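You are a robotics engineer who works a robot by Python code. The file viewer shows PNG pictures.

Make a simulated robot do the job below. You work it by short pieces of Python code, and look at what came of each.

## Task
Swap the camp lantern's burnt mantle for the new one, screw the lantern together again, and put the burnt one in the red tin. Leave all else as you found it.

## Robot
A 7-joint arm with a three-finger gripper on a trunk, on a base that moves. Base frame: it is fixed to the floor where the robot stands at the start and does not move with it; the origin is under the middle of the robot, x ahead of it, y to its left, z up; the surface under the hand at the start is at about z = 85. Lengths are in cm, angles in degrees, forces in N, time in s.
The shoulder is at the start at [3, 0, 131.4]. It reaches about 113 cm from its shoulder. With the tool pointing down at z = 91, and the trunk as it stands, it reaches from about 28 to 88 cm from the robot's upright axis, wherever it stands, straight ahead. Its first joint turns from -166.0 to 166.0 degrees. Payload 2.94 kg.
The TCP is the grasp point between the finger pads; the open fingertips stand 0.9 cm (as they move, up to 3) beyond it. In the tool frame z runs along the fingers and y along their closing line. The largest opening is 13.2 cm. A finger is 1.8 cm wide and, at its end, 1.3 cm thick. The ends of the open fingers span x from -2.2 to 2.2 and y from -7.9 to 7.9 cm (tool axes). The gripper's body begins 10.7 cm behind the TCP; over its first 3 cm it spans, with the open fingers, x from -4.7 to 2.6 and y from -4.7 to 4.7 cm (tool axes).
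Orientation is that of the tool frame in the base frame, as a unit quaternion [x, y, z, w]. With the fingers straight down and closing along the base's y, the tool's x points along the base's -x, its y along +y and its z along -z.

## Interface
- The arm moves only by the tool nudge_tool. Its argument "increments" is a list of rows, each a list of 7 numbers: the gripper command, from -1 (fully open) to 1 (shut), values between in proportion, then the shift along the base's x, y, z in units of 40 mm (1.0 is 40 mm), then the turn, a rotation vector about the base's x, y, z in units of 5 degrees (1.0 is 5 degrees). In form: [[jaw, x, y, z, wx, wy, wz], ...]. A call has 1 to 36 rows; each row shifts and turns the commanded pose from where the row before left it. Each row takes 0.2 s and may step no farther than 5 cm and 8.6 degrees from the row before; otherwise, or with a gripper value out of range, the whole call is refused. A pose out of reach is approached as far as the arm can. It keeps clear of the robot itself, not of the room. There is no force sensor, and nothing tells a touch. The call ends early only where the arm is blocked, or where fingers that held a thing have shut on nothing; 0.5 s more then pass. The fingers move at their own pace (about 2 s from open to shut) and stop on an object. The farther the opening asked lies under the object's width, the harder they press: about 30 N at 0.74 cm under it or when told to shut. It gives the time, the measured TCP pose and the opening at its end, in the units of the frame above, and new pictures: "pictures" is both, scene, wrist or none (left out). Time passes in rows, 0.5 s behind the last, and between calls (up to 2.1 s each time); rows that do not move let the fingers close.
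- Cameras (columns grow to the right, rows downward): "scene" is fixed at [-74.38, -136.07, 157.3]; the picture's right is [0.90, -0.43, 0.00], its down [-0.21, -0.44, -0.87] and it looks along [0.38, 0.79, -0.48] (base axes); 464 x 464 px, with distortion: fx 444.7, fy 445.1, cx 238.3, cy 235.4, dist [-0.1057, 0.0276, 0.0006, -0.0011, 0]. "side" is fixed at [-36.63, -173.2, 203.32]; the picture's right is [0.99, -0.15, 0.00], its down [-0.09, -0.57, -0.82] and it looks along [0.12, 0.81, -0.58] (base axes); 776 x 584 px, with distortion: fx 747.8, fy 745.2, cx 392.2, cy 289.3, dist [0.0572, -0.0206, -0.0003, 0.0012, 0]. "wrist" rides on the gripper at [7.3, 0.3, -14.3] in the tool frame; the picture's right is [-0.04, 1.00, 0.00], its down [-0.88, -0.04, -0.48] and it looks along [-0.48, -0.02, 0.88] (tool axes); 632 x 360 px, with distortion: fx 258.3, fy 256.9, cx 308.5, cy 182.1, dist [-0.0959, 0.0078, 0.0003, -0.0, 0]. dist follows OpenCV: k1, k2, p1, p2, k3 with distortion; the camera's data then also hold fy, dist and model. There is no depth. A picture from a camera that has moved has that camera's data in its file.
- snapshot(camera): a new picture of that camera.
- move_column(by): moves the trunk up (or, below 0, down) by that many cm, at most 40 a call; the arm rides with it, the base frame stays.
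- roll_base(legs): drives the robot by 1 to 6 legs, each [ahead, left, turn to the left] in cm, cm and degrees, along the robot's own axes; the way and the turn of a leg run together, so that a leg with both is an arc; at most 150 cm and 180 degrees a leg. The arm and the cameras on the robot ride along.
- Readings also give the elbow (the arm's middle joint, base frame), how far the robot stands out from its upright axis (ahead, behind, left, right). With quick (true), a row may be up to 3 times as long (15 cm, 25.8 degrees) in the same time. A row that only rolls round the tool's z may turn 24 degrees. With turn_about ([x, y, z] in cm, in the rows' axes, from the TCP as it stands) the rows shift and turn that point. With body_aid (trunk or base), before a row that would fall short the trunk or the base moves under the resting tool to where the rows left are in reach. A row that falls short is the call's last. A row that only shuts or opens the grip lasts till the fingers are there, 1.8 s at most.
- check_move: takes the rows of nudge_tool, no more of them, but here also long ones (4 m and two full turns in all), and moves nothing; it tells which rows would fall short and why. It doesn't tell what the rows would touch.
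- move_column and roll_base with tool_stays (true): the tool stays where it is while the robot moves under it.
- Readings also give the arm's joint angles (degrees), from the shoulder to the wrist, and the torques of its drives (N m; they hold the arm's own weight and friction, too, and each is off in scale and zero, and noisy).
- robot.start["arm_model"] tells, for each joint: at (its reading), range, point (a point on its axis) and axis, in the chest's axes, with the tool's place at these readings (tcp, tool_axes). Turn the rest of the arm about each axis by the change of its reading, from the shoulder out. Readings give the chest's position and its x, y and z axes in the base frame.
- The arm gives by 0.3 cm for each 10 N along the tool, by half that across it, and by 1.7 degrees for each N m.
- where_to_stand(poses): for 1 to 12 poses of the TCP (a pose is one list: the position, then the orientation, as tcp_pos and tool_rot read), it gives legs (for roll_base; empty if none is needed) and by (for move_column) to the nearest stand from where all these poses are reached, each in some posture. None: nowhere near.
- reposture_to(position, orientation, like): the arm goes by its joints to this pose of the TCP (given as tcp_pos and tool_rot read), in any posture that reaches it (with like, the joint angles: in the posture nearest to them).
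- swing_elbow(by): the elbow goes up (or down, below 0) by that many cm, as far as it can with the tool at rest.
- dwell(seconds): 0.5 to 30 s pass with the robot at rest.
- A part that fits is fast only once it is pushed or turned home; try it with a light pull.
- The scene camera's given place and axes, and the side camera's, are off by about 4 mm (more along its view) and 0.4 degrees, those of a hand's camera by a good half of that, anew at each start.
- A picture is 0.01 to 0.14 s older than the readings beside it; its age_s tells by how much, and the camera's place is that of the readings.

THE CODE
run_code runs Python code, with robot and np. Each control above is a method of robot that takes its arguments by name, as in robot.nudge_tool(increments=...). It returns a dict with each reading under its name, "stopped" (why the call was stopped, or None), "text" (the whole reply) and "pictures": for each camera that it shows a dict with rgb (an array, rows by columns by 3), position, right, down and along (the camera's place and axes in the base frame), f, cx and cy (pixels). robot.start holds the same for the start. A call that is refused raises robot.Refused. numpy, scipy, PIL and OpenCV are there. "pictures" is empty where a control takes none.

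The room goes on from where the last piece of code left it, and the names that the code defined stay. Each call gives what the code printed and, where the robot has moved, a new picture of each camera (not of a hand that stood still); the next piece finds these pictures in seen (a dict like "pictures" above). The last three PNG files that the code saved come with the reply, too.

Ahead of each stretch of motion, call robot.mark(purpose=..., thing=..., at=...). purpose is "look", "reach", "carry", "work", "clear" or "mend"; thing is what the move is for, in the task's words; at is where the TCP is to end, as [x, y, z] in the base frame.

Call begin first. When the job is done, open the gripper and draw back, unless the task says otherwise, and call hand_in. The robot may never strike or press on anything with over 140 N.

Request:
begin()

```text
The code runs in /workdir/runs/start0.
t: 0.0
tcp_pos: [49.96, 1.08, 124.3]
tool_rot: [0.0, 1.0, -0.001, -0.001]
gripper_width: 13.19
joint angles: [-1.3, -1.7, 22.1, 107.0, 0.0, 52.4, 1.3]
joint torques: [-1.31, -19.35, -17.5, -10.94, 0.11, 0.08, 0.16]
elbow: [14.26, 0.33, 173.44]
trunk travel left (down, up): [-37.8, 16.2]
robot x, y, heading: [0.32, -0.06, -0.0]
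stands out: [55.0, 27.0, 27.5, 27.0]
chest position: [0.52, 0.19, 131.31]
chest axes: [[1.0, 0.0, -0.0035], [0.0, 1.0, -0.001], [0.0035, 0.001, 1.0]]
at 0 s; pictures: scene, wrist, side
```

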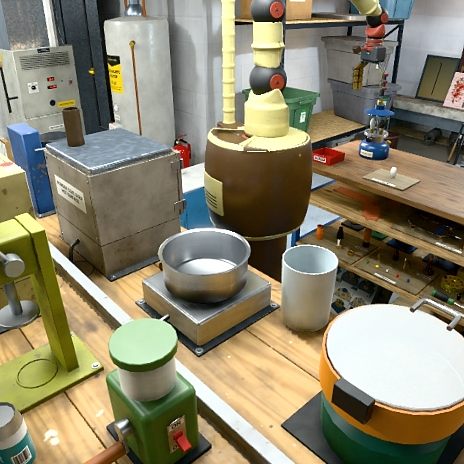

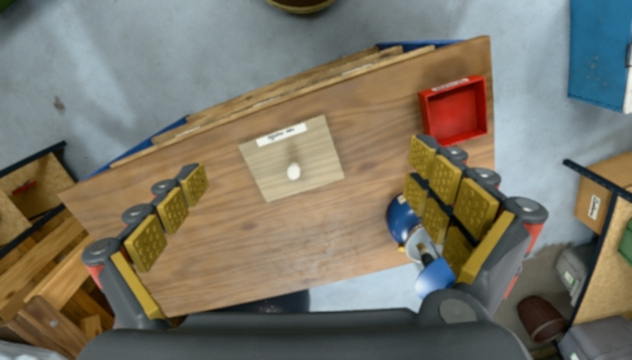

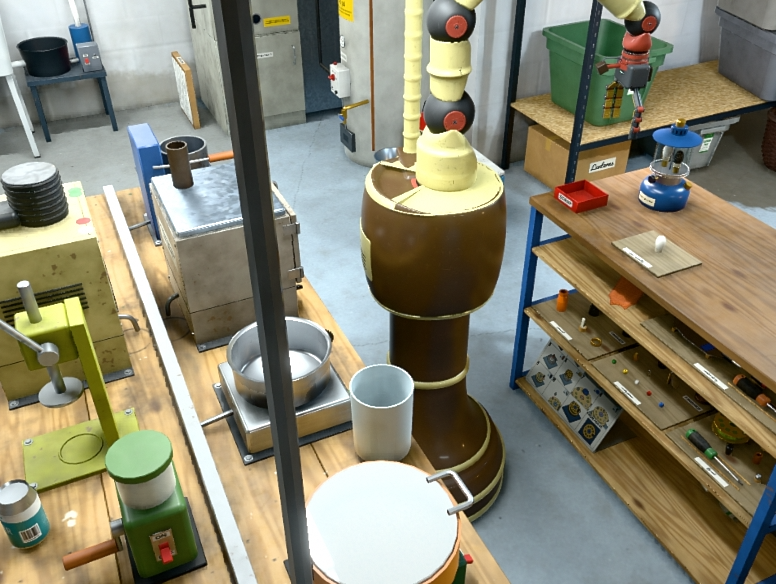

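```python
from PIL import Image
import cv2
print(robot.start.keys())
P=robot.start['pictures']
for k,v in P.items():
    print(k,{a:(b if a!='rgb' else b.shape) for a,b in v.items()})
def crop(pic,box,s,name):
    im=Image.fromarray(np.asarray(pic['rgb']).astype(np.uint8)).crop(box)
    im=im.resize((im.width*s,im.height*s),Image.LANCZOS); im.save(name)
crop(P['side'],(620,100,730,230),8,'a.png')
crop(P['scene'],(340,85,430,200),8,'b.png')
crop(P['wrist'],(220,60,520,320),4,'c.png')
print(robot.start['arm_model'])
print(robot.start['text'])
```

```text
dict_keys(['stopped', 'text', 't', 'tcp_pos', 'tool_rot', 'gripper_width', 'joint angles', 'joint torques', 'elbow', 'trunk travel left (down, up)', 'robot x, y, heading', 'stands out', 'chest position', 'chest axes', 'pictures', 'arm_model'])
scene {'position': array([ -74.38, -136.07,  157.3 ]), 'right': array([ 0.9014, -0.433 ,  0.    ]), 'down': array([-0.21  , -0.4372, -0.8745]), 'along': array([ 0.3787,  0.7883, -0.485 ]), 'f': 444.7, 'cx': 238.3, 'cy': 235.4, 'fy': 445.1, 'dist': array([-0.1057,  0.0276,  0.0006, -0.0011,  0.    ]), 'model': 'radial', 'age_s': 0.096, 'rgb': (464, 464, 3)}
wrist {'position': array([ 42.66,   1.56, 138.72]), 'right': array([ 4.190e-02,  9.992e-01, -6.000e-04]), 'down': array([ 0.879 , -0.0365,  0.4754]), 'along': array([ 0.4751, -0.0204, -0.8798]), 'f': 258.3, 'cx': 308.5, 'cy': 182.1, 'fy': 256.9, 'dist': array([-0.0959,  0.0078,  0.0003, -0.    ,  0.    ]), 'model': 'radial', 'age_s': 0.099, 'rgb': (360, 632, 3)}
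side {'position': array([ -36.63, -173.2 ,  203.32]), 'right': array([ 0.9891, -0.1475,  0.    ]), 'down': array([-0.0851, -0.5707, -0.8167]), 'along': array([ 0.1205,  0.8078, -0.5771]), 'f': 747.8, 'cx': 392.2, 'cy': 289.3, 'fy': 745.2, 'dist': array([ 0.0572, -0.0206, -0.0003,  0.0012,  0.    ]), 'model': 'radial', 'age_s': 0.109, 'rgb': (584, 776, 3)}
{'at': [-1.27, -1.67, 22.15, 107.03, 0.0, 52.35, 1.26], 'range': [[-164.0, 164.0], [-84.0, 118.0], [-26.0, 95.0], [2.0, 147.0], [-164.0, 164.0], [-115.0, 115.0], [-172.0, 172.0]], 'point': [[2.6, -0.12, -17.68], [2.54, -0.13, 0.12], [1.81, -0.17, 22.46], [13.46, 0.07, 42.0], [26.48, 0.36, 37.3], [48.8, 0.87, 20.29], [48.84, 0.88, 13.29]], 'axis': [[0.0035, 0.001, -1.0], [-0.0222, 0.9998, 0.0009], [-0.0222, 0.9998, 0.0009], [-0.0222, 0.9998, 0.0009], [0.7952, 0.0182, -0.606], [-0.0222, 0.9998, 0.0009], [0.006, 0.001, -1.0]], 'slides': [False, False, False, False, False, False, False], 'tcp': [48.96, 0.9, -6.51], 'tool_axes': [[-1.0, -0.0001, -0.006], [-0.0001, 1.0, 0.001], [0.006, 0.001, -1.0]]}
t: 0.0
tcp_pos: [49.96, 1.08, 124.3]
tool_rot: [0.0, 1.0, -0.001, -0.001]
gripper_width: 13.19
joint angles: [-1.3, -1.7, 22.1, 107.0, 0.0, 52.4, 1.3]
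joint torques: [-1.31, -19.35, -17.5, -10.94, 0.11, 0.08, 0.16]
elbow: [14.26, 0.33, 173.44]
trunk travel left (down, up): [-37.8, 16.2]
robot x, y, heading: [0.32, -0.06, -0.0]
stands out: [55.0, 27.0, 27.5, 27.0]
chest position: [0.52, 0.19, 131.31]
chest axes: [[1.0, 0.0, -0.0035], [0.0, 1.0, -0.001], [0.0035, 0.001, 1.0]]
at 0 s; pictures: a.png, b.png, c.png
```

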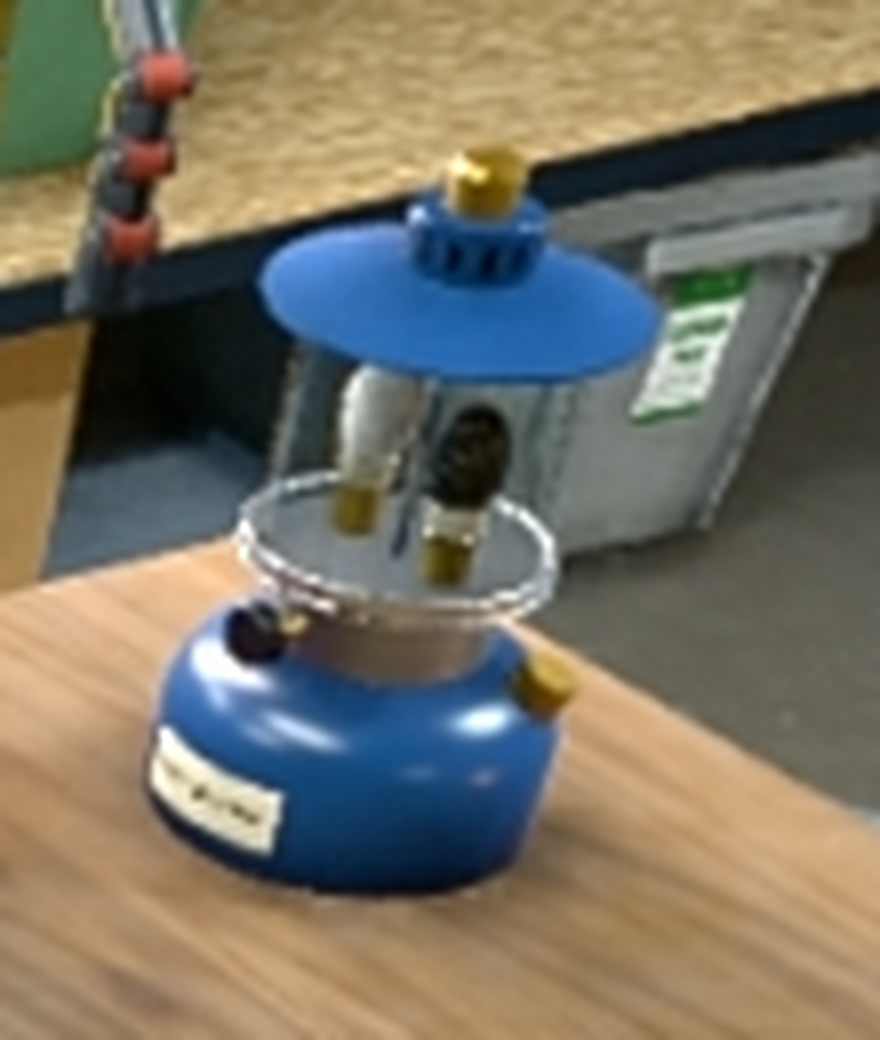

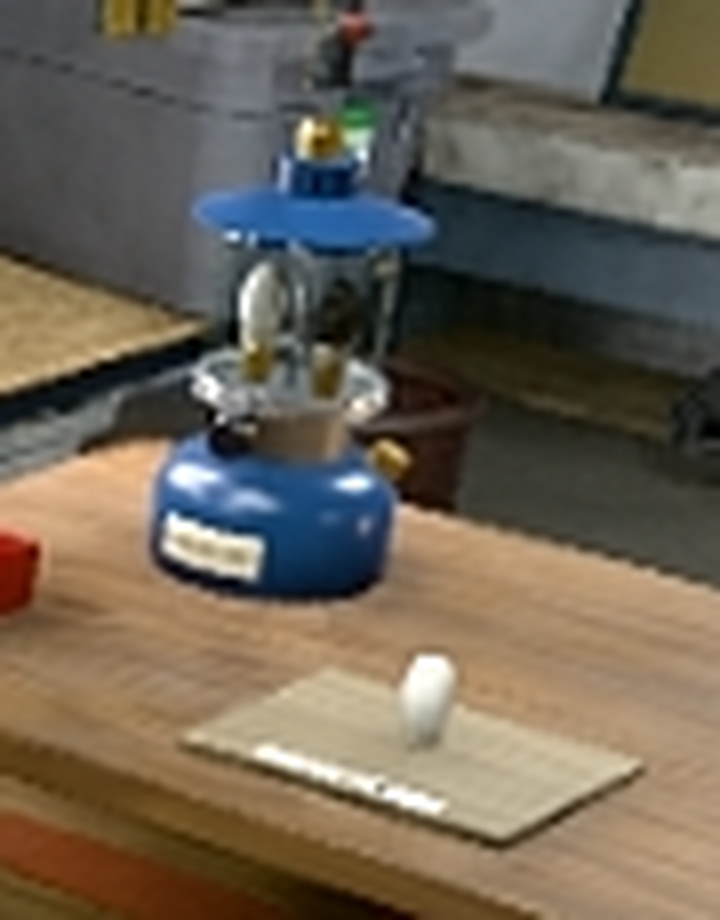

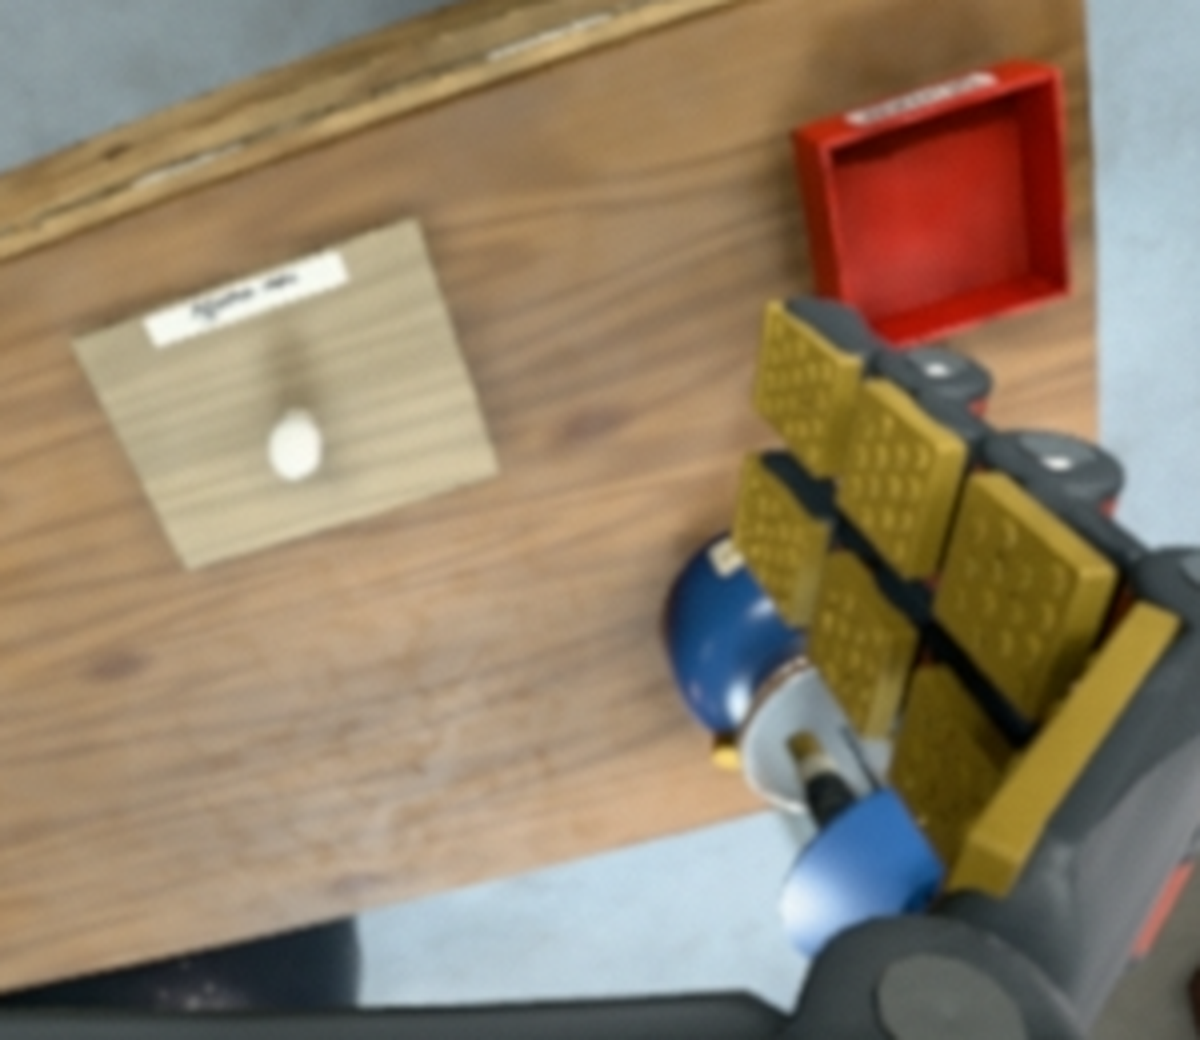

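```python
from scipy.spatial.transform import Rotation as Rot
def Kd(p): return np.array([[p['f'],0,p['cx']],[0,p['fy'],p['cy']],[0,0,1.]]),np.array(p['dist'],float)
def Rc(p): return np.array([p['right'],p['down'],p['along']],float)
def ray(p,u,v):
    K,d=Kd(p)
    x=cv2.undistortPointsIter(np.array([[[u,v]]],float),K,d,None,None,(3,100,1e-9))[0,0]
    r=Rc(p).T@np.array([x[0],x[1],1.]); return np.array(p['position'],float),r/np.linalg.norm(r)
def proj(p,X):
    X=np.atleast_2d(np.array(X,float)); K,d=Kd(p)
    Y=(X-np.array(p['position']))@Rc(p).T
    return cv2.projectPoints(Y,np.zeros(3),np.zeros(3),K,d)[0][:,0]
def tri(obs):
    A=np.zeros((3,3));b=np.zeros(3);rs=[]
    for p,u,v in obs:
        o,r=ray(p,u,v);M=np.eye(3)-np.outer(r,r);A+=M;b+=M@o;rs.append((o,M))
    X=np.linalg.solve(A,b);return X.round(2),[round(float(np.linalg.norm(M@(X-o))),2) for o,M in rs]
def onz(p,u,v,z):
    o,r=ray(p,u,v);return (o+r*(z-o[2])/r[2]).round(2)
def cp(box,s,x,y): return (box[0]+(x+0.5)/s-0.5,box[1]+(y+0.5)/s-0.5)
A=lambda x,y:(P['side'],)+cp((620,100),8,x,y)
B=lambda x,y:(P['scene'],)+cp((340,85),8,x,y)
C=lambda x,y:(P['wrist'],)+cp((220,60),4,x,y)
print('nut',tri([A(486,182),B(320,136)]))
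print('burnt',tri([A(471,455),B(338,312),C(830,800)]))
print('burner',tri([A(448,560),B(328,380),C(803,747)]))
print('white',tri([A(378,410),B(260,302)]))
print('burner w',tri([A(356,510),B(258,362)]))
print('fill cap',tri([A(545,685),B(390,458),C(727,752)]))
crop(P['side'],(540,165,720,290),6,'a.png')
print('new mantle',tri([B(428,690),C(296,445),(P['side'],660.5,242)]))
print('card',tri([B(180,742),C(418,218),(P['side'],612,243)]),tri([B(503,838),C(73,342),(P['side'],658,276)]),tri([B(645,765),C(190,570),(P['side'],702,262)]))
```

```text
nut (array([ 83.99,  32.16, 110.72]), [0.06, 0.06])
burnt (array([ 80.74,  23.97, 102.5 ]), [0.89, 0.97, 0.53])
burner (array([81.08, 24.28, 98.09]), [0.74, 0.99, 0.53])
white (array([83.76, 35.44, 99.61]), [0.06, 0.06])
burner w (array([82.84, 33.81, 96.14]), [0.03, 0.03])
fill cap (array([85.29, 22.23, 93.39]), [0.65, 1.12, 0.67])
new mantle (array([66.15, -2.21, 89.42]), [0.92, 0.47, 0.55])
card (array([55.16,  4.71, 85.71]), [1.04, 0.6, 0.66]) (array([ 60.87, -14.09,  86.2 ]), [0.85, 0.54, 0.38]) (array([75.8 , -9.51, 86.24]), [0.84, 0.43, 0.51])
at 0 s; pictures: a.png
```

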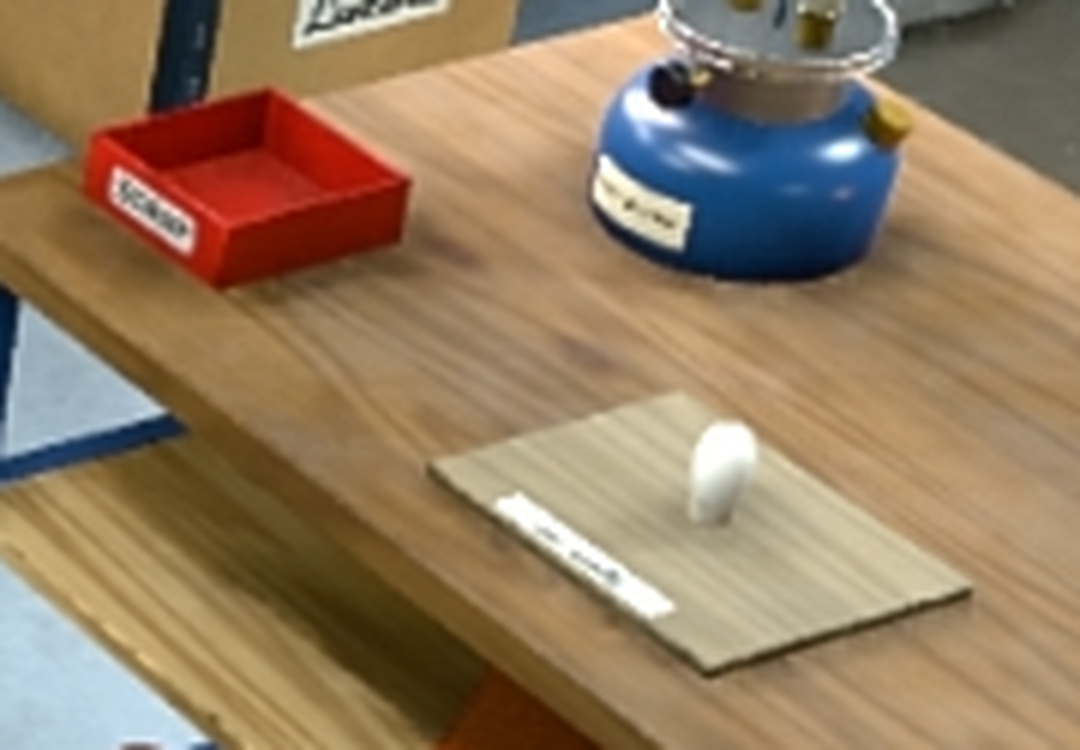

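```python
W=P['wrist']
for n,(u,v) in dict(fl=(490,36),fr=(58,195),mid=(300,101),back=(310,288),back2=(410,263),left=(494,160),br=(165,317)).items(): print(n,onz(W,u,v,85.3))
for n,xy in dict(a=(797,133),b=(1060,65),c=(1068,292),d=(835,358)).items(): print('tin',n,onz(*C(*xy),88.5))
S=P['side']
for n,(u,v) in dict(fl=(529,197),bl=(655,166),b=(775,234),f=(775,388)).items(): print(n,onz(S,u,v,85.3))
q=[0,1,0,0]
for z in (100,112,120,128,135):
    r=robot.where_to_stand(poses=[[81,27,z]+q]); print(z,r['text'])
r=robot.where_to_stand(poses=[[81,27,135]+q,[81,27,100]+q,[50,30,92]+q,[66,-2,90]+q]); print(r['text'])
```

```text
fl [40.83 36.58 85.3 ]
fr [ 72.64 -67.39  85.3 ]
mid [52.68 -0.61 85.3 ]
back [108.88  -0.78  85.3 ]
back2 [99.7 28.8 85.3]
left [67.35 44.42 85.3 ]
br [124.52 -53.34  85.3 ]
tin a [51.2  22.26 88.5 ]
tin b [48.02 34.95 88.5 ]
tin c [59.46 38.27 88.5 ]
tin d [62.88 26.01 88.5 ]
fl [40.51 37.76 85.3 ]
bl [90.87 53.15 85.3 ]
b [106.01   3.6   85.3 ]
f [ 68.29 -59.45  85.3 ]
100 legs: [[15.0, 0.0, 0.0]]
by: 0.0
112 legs: [[15.0, 0.0, 0.0]]
by: 0.0
120 legs: [[15.0, 7.5, 0.0]]
by: 0.0
128 legs: [[15.0, 15.0, 0.0]]
by: 0.0
135 legs: [[15.0, 7.5, 0.0]]
by: 10.0
legs: [[15.0, 7.5, 0.0]]
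by: 10.0
at 0 s; pictures: scene, wrist, side
```

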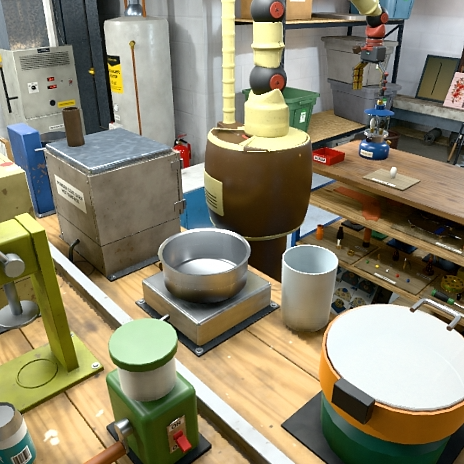

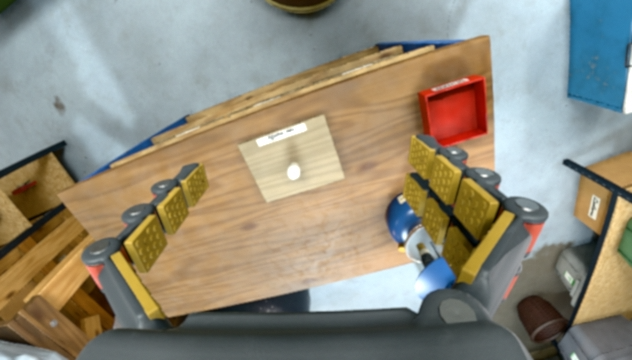

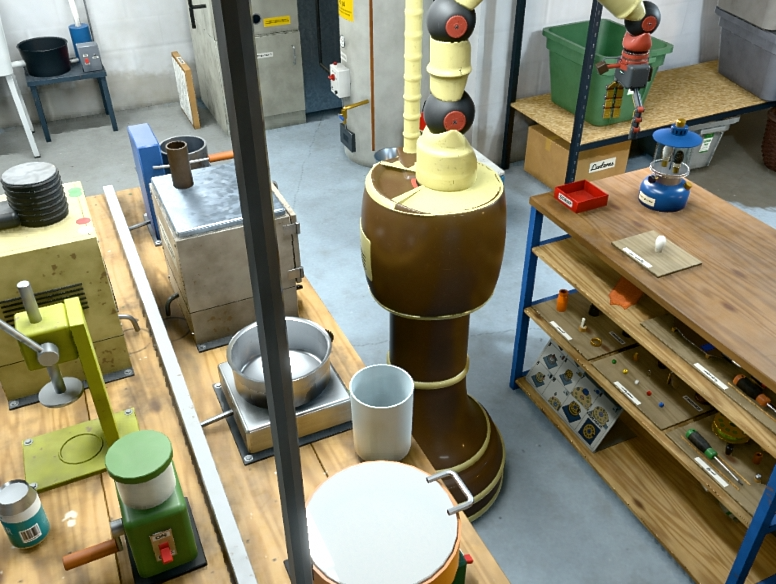

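```python
t0=np.array(robot.start['tcp_pos'])
for z in (100,112,125,135):
  for x in (68,72,78,84):
    d=(np.array([x,0,z])-t0)/4
    r=robot.check_move(increments=[[-1,*d,0,0,0]]); print(z,x,r['text'][:260].replace('\n',' | '))
```

```text
100 68 every row is in reach
100 72 every row is in reach
100 78 every row is in reach
100 84 every row is in reach
112 68 every row is in reach
112 72 every row is in reach
112 78 every row is in reach
112 84 every row is in reach
125 68 every row is in reach
125 72 every row is in reach
125 78 every row is in reach
125 84 every row is in reach
135 68 every row is in reach
135 72 every row is in reach
135 78 every row is in reach
135 84 every row is in reach
at 0 s; pictures: scene, wrist, side
```

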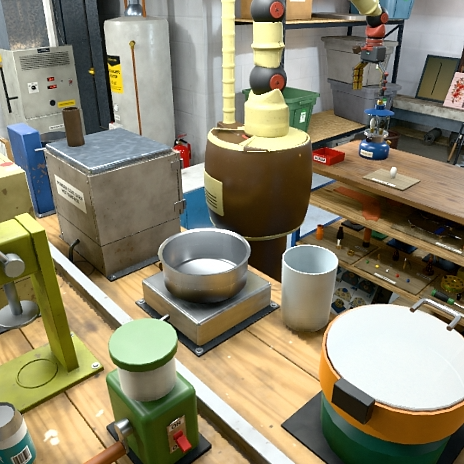

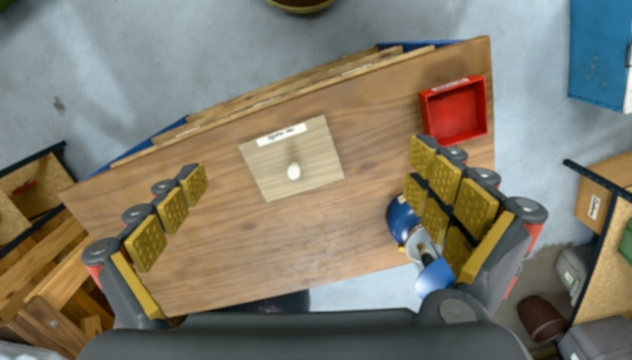

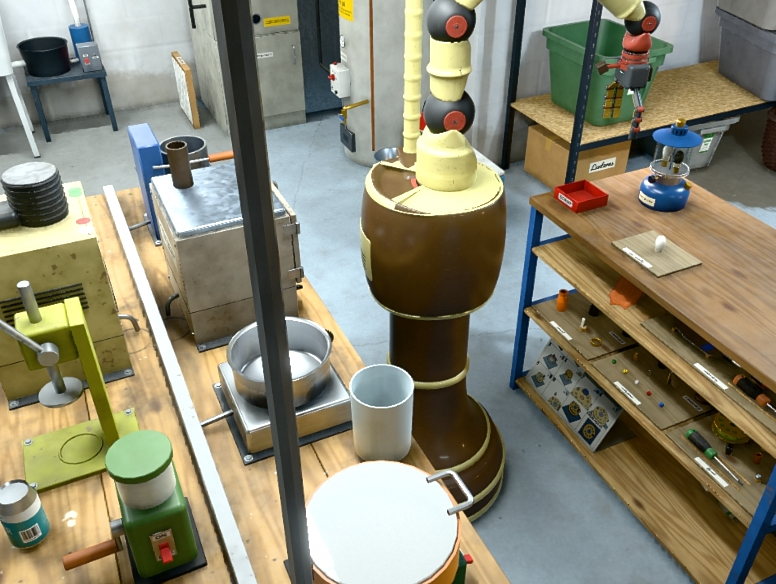

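```python
robot.mark(purpose="reach",thing="the lantern's top nut",at=[63,6,124.3])
r=robot.roll_base(legs=[[13,5,0]]); print(r['text']); last=r
```

```text
t: 2.1
tcp_pos: [62.99, 6.42, 124.27]
tool_rot: [-0.001, 1.0, -0.001, -0.002]
gripper_width: 13.19
joint angles: [-1.3, -1.5, 22.1, 106.9, -0.1, 52.5, 1.3]
joint torques: [-1.25, -21.05, -17.17, -10.67, 0.02, -0.02, 0.15]
elbow: [27.1, 5.11, 172.95]
trunk travel left (down, up): [-37.8, 16.2]
robot x, y, heading: [13.1, 5.35, 0.3]
stands out: [55.2, 29.8, 27.6, 27.0]
chest position: [13.6, 5.17, 131.36]
chest axes: [[1.0, 0.0016, -0.0042], [-0.0016, 1.0, -0.0013], [0.0042, 0.0013, 1.0]]
at 2 s; pictures: scene, wrist, side
```

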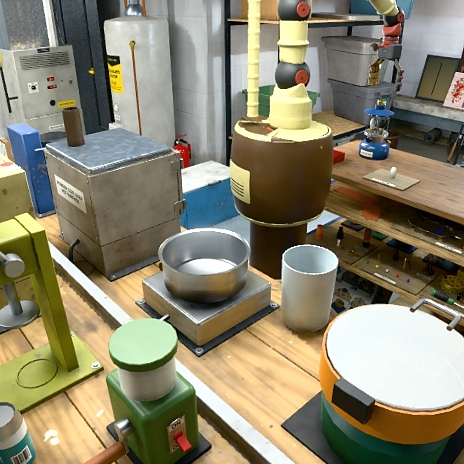

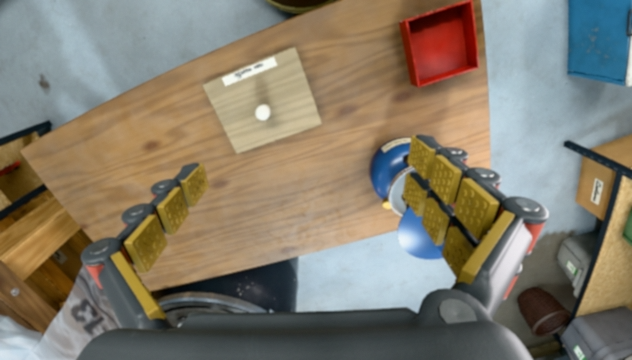

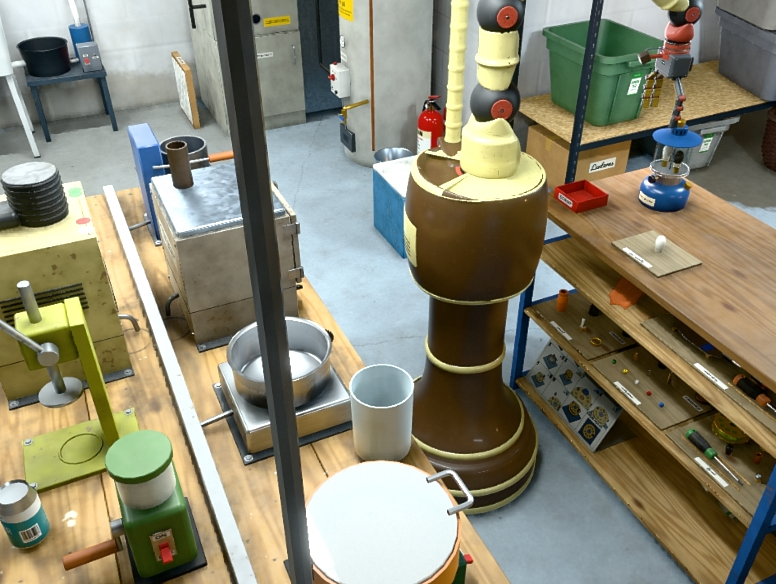

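```python
views={'w0':P['wrist'],'w1':seen['wrist']}
R0=Rot.from_quat([0,1,0,0])
def Ryaw(y): return Rot.from_euler('z',y,degrees=True)*R0
st=dict(pos=np.array(last['tcp_pos'],float),yaw=0.1,g=-1.0)
def gw(w): return float(np.clip(1-w/6.6,-1,1))
def myaw(r):
    m=(Rot.from_quat(r['tool_rot'])*R0.inv()).as_matrix()
    y=np.degrees(np.arctan2(m[1,0],m[0,0])); y+=360*round((st['yaw']-y)/360)
    return y,np.degrees(m[:2,2]).round(2)
def report(r):
    y,t=myaw(r)
    print('stopped',r['stopped'],'| t',r['t'],'tcp',r['tcp_pos'],'cmd',st['pos'].round(2),'yaw %.1f cmd %.1f'%(y,st['yaw']),'tilt',t,'w',r['gripper_width'])
    print('   j',r['joint angles'],'tq',r['joint torques'])
def plan(wps,v=3.0,wv=8.0,blend=2):
    """wps: (x,y,z,yaw,width[,v]); returns smoothed rows"""
    cur=np.array([*st['pos'],st['yaw']]);g=st['g'];T=[0];Q=[cur];G=[g]
    for w in wps:
        q=np.array([cur[i] if w[i] is None else w[i] for i in range(4)],float)
        g=g if len(w)<5 or w[4] is None else gw(w[4])
        vv=w[5] if len(w)>5 else v
        T.append(T[-1]+max(np.linalg.norm(q[:3]-cur[:3])/vv,abs(q[3]-cur[3])/wv,1e-3));Q.append(q);G.append(g);cur=q
    n=max(1,int(np.ceil(T[-1]-1e-6)));ts=np.linspace(0,T[-1],n+1);Q=np.array(Q)
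    X=np.stack([np.interp(ts,T,Q[:,i]) for i in range(4)],1);D=np.diff(X,axis=0)
    gs=list(np.interp(ts,T,G)[1:])
    if blend>1:
        D=np.stack([np.convolve(D[:,i],np.ones(blend)/blend) for i in range(4)],1);gs+=[gs[-1]]*(blend-1)
    rows=[[float(gs[i]),*(D[i,:3]/4).tolist(),0,0,float(D[i,3]/5)] for i in range(len(D))]
    return rows,cur,g
def go(wps,pictures='none',**k):
    global last
    rows,cur,g=plan(wps,**k)
    assert len(rows)<=36,len(rows)
    last=robot.nudge_tool(increments=rows,pictures=pictures)
    st.update(pos=cur[:3].copy(),yaw=cur[3],g=g);report(last)
    if last['stopped']: print(last['text']); raise RuntimeError('stopped')
    return last
def grip(w,n=1,pictures='none'):
    global last
    st['g']=gw(w);last=robot.nudge_tool(increments=[[st['g'],0,0,0,0,0,0]]*n,pictures=pictures);report(last);return last
def big(p,name='a.png',s=2): crop(p,(0,0,p['rgb'].shape[1],p['rgb'].shape[0]),s,name)
def snap(c='wrist',n=1):
    ps=[robot.snapshot(camera=c)['pictures'][c] for _ in range(n)]
    p=dict(ps[-1]);p['rgb']=np.mean([q['rgb'] for q in ps],0).round().astype(np.uint8);return p
robot.mark(purpose="reach",thing="the lantern's top nut",at=[81,27,114.5])
go([(76,22.5,123,-55,11)])
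views['w2']=snap();big(views['w2'])
```

```text
stopped None | t 4.9 tcp [75.89, 22.18, 123.21] cmd [ 76.   22.5 123. ] yaw -54.9 cmd -55.0 tilt [ 0.3  -0.16] w 11.01
   j [-15.6, 18.9, 17.9, 84.0, 0.4, 59.1, 70.5] tq [-1.14, -30.15, -20.29, -12.11, 0.15, -0.07, 0.14]
at 5 s; pictures: scene, wrist, side, a.png
```

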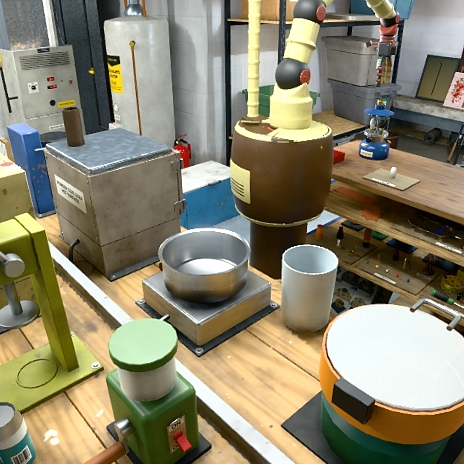

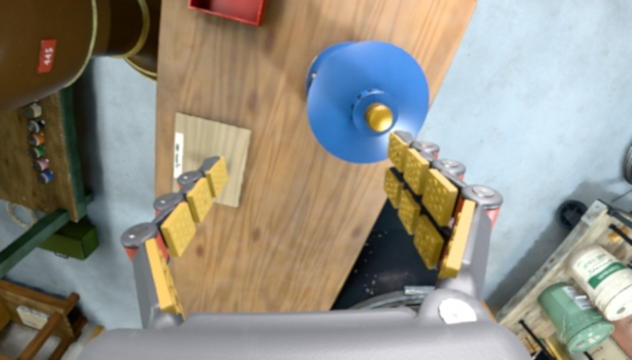

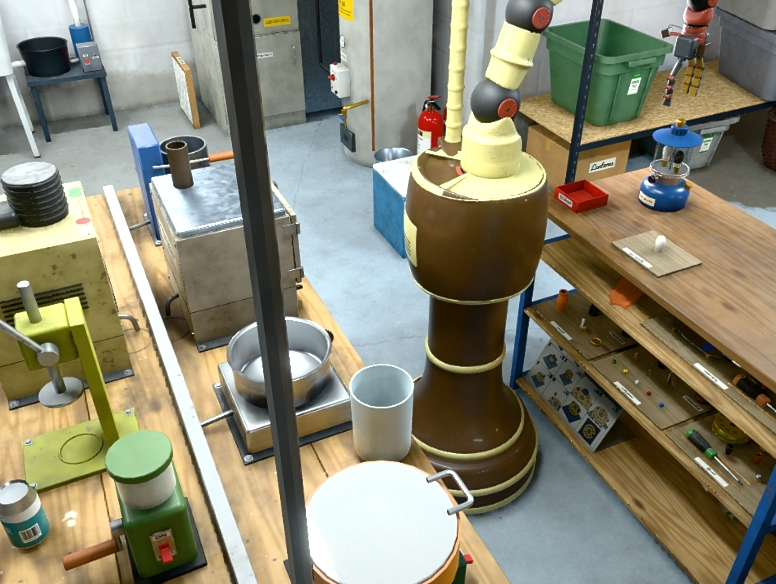

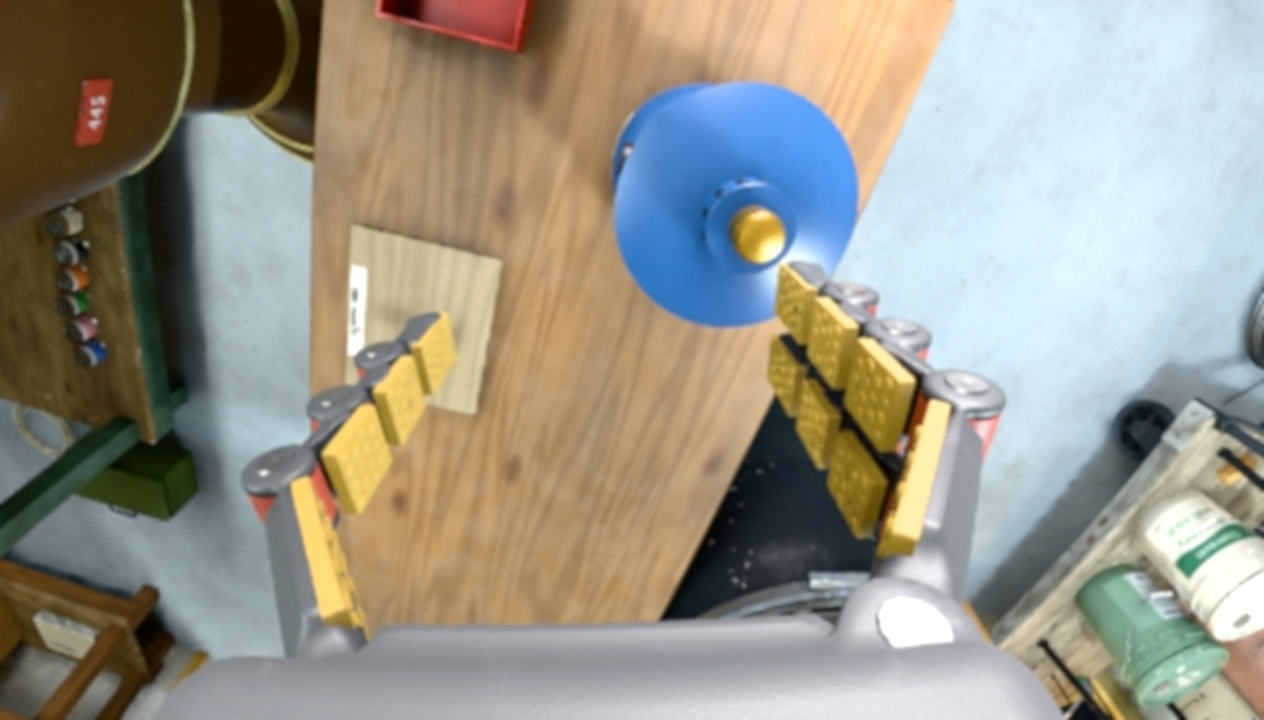

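```python
X,e=tri([A(486,182),B(320,136),(views['w2'],378.5,117)]);print(X,e)
go([(X[0],X[1],120,-148,5.5)])
views['w3']=snap(n=3);big(views['w3'])
views['s3']=snap('side',4);crop(views['s3'],(630,60,750,220),7,'b.png')
```

```text
[ 80.7   27.34 112.48] [0.6, 1.09, 0.59]
stopped None | t 8.5 tcp [80.53, 27.04, 120.22] cmd [ 80.7   27.34 120.  ] yaw -148.0 cmd -148.0 tilt [0.11 0.03] w 5.46
   j [-18.7, 28.2, 16.6, 74.5, 0.0, 60.6, 166.7] tq [-0.97, -35.12, -21.97, -10.95, 0.0, -0.02, 0.02]
at 9 s; pictures: scene, wrist, side, a.png, b.png
```

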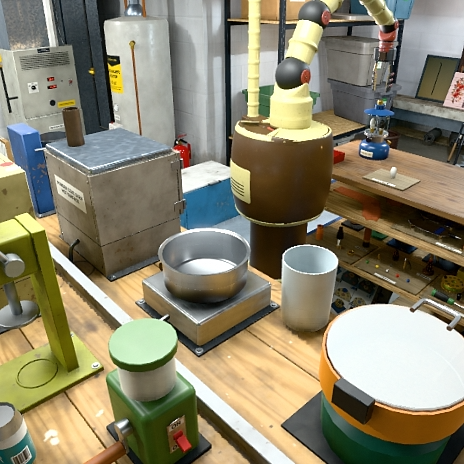

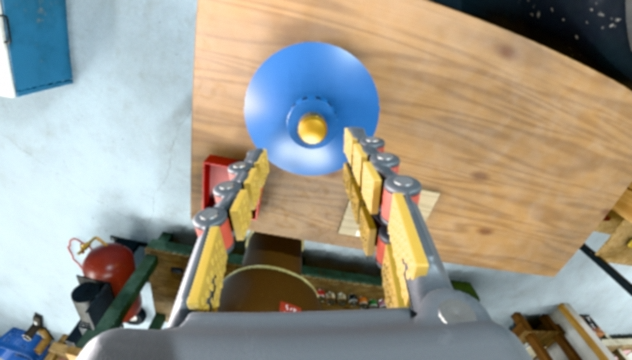

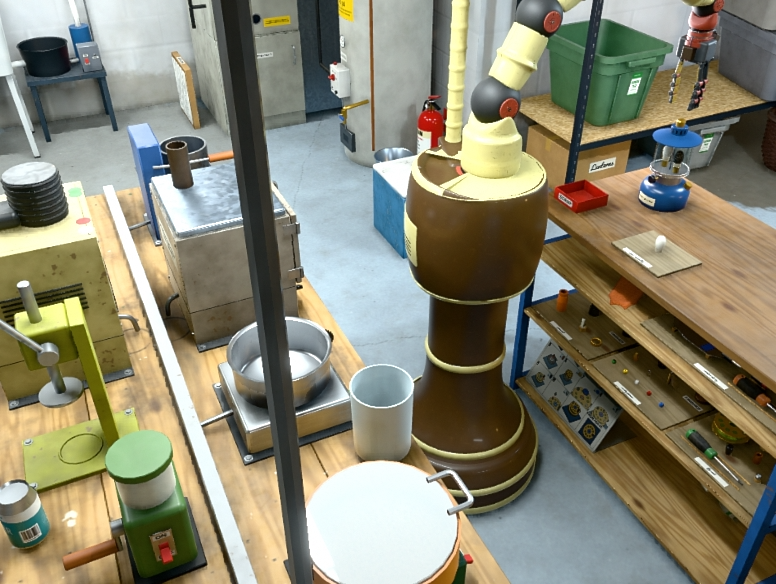

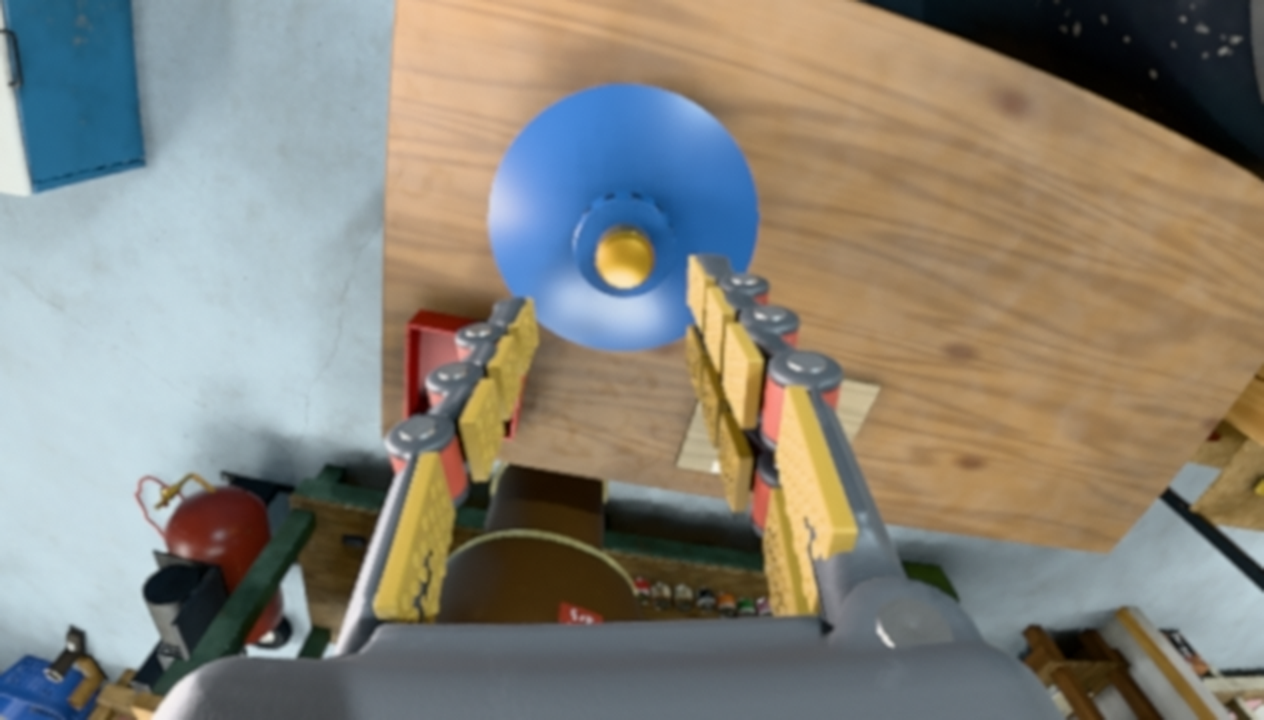

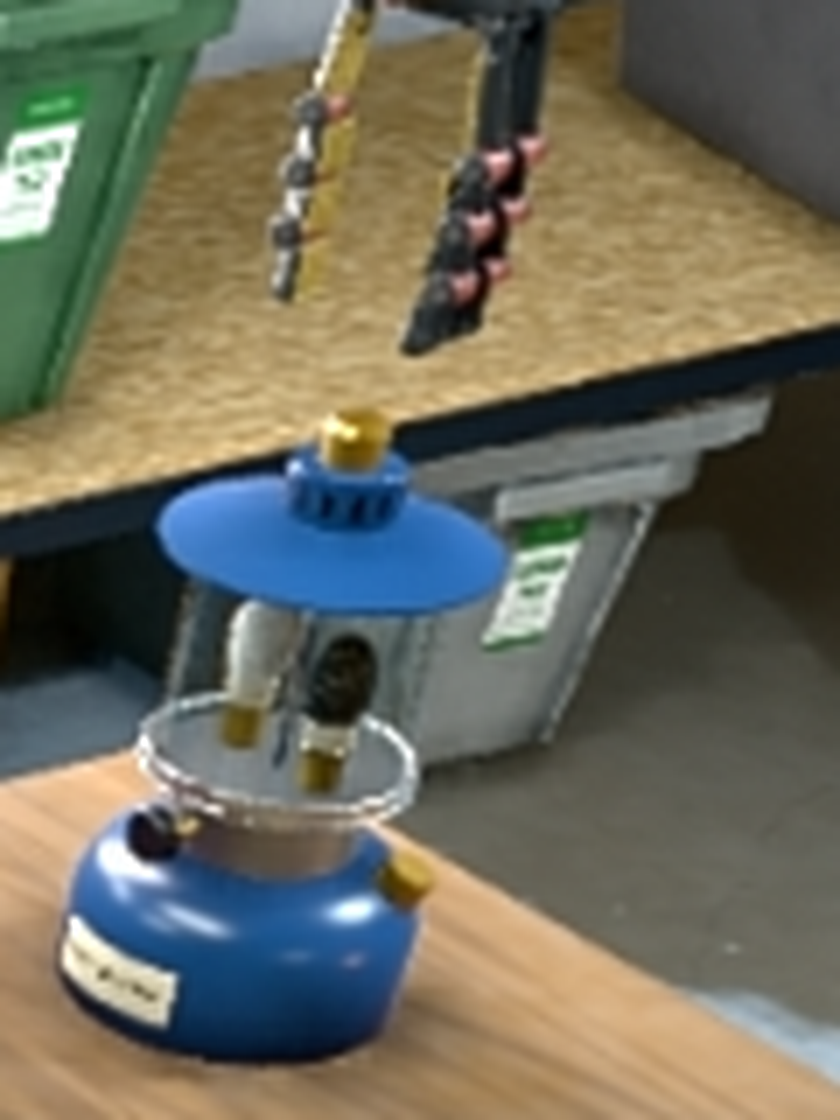

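```python
from scipy.optimize import least_squares
from scipy.ndimage import map_coordinates
def toolcam(p,r):
    R=Rot.from_quat(r['tool_rot']).as_matrix();q=dict(p)
    q['position']=R.T@(np.array(p['position'])-r['tcp_pos'])
    for k in('right','down','along'):q[k]=R.T@np.array(p[k])
    return q
TC=toolcam(views['w3'],last);print({k:np.round(TC[k],3) for k in('position','right','down','along')})
def onx(p,u,v,x):
    o,r=ray(p,u,v);return (o+r*(x-o[0])/r[0]).round(2)
crop(views['w3'],(230,30,400,200),7,'a.png')
crop(views['w2'],(290,25,460,195),7,'b.png')
print('tips w5.46',onx(TC,265.3,149.7,0.9),onx(TC,344.3,128.3,2.2))
print('tips w11',onx(TC,223,156,0.9),onx(TC,390,132,2.2))
print('tips w13.2',onx(TC,203,164,0.9),onx(TC,412,135,2.2))
def circ(c,r,n=90):
    a=np.linspace(0,2*np.pi,n,endpoint=False);return np.array(c)+r*np.stack([np.cos(a),np.sin(a),0*a],1)
def edgepts(img,c,r0,r1,angs):
    out=[]
    for a in np.radians(angs):
        rr=np.arange(r0,r1,0.1);x=c[0]+rr*np.cos(a);y=c[1]+rr*np.sin(a)
        f=map_coordinates(img,[y,x],order=3);d=-np.gradient(f);i=np.argmax(d);out.append((x[i],y[i]))
    return np.array(out)
def blue(p): i=p['rgb'].astype(float);return i[...,2]-i[...,0]
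e2=edgepts(blue(views['w2']),(368,102),54,68,np.r_[75:175:5,275:340:5])
e3=edgepts(blue(views['w3']),(312,108),60,74,np.r_[65:125:5,200:380:5])
def onzz(p,u,v,z):
    o,r=ray(p,u,v);return (o+r*(z-o[2])/r[2])
def fitc(sets,x0):
    f=lambda x:np.concatenate([[np.linalg.norm(onzz(p,u,v,x[2])[:2]-x[:2])-x[3] for u,v in e] for p,e in sets])
    s=least_squares(f,x0,loss='soft_l1',f_scale=0.05);return s.x.round(2),np.abs(s.fun).mean().round(3)
print('hood',fitc([(views['w2'],e2),(views['w3'],e3)],[81,27,108,7]))
n2=edgepts(-blue(views['w2']),(379,117),9,17,np.r_[-30:130:8]);n3=edgepts(-blue(views['w3']),(312,129),10,18,np.r_[0:180:8])
print('nut top',fitc([(views['w2'],n2),(views['w3'],n3)],[81,27,113,1.3]))
print(tri([(views['w2'],378.5,117),(views['w3'],312,128.5)]))
```

```text
{'position': array([  7.319,   0.167, -14.354]), 'right': array([-0.044,  0.999, -0.   ]), 'down': array([-0.878, -0.039, -0.476]), 'along': array([-0.476, -0.021,  0.879])}
tips w5.46 [ 0.9  -3.14  2.53] [2.2  2.35 2.53]
tips w11 [ 0.9  -5.92  1.72] [2.2  5.12 1.39]
tips w13.2 [ 0.9  -6.88  0.51] [2.2  6.29 0.68]
hood (array([ 81.17,  26.87, 107.  ,   7.24]), np.float64(0.14))
nut top (array([ 81.15,  27.13, 112.71,   1.26]), np.float64(0.141))
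(array([ 81.16,  27.01, 112.12]), [0.19, 0.19])
at 9 s; pictures: a.png, b.png
```

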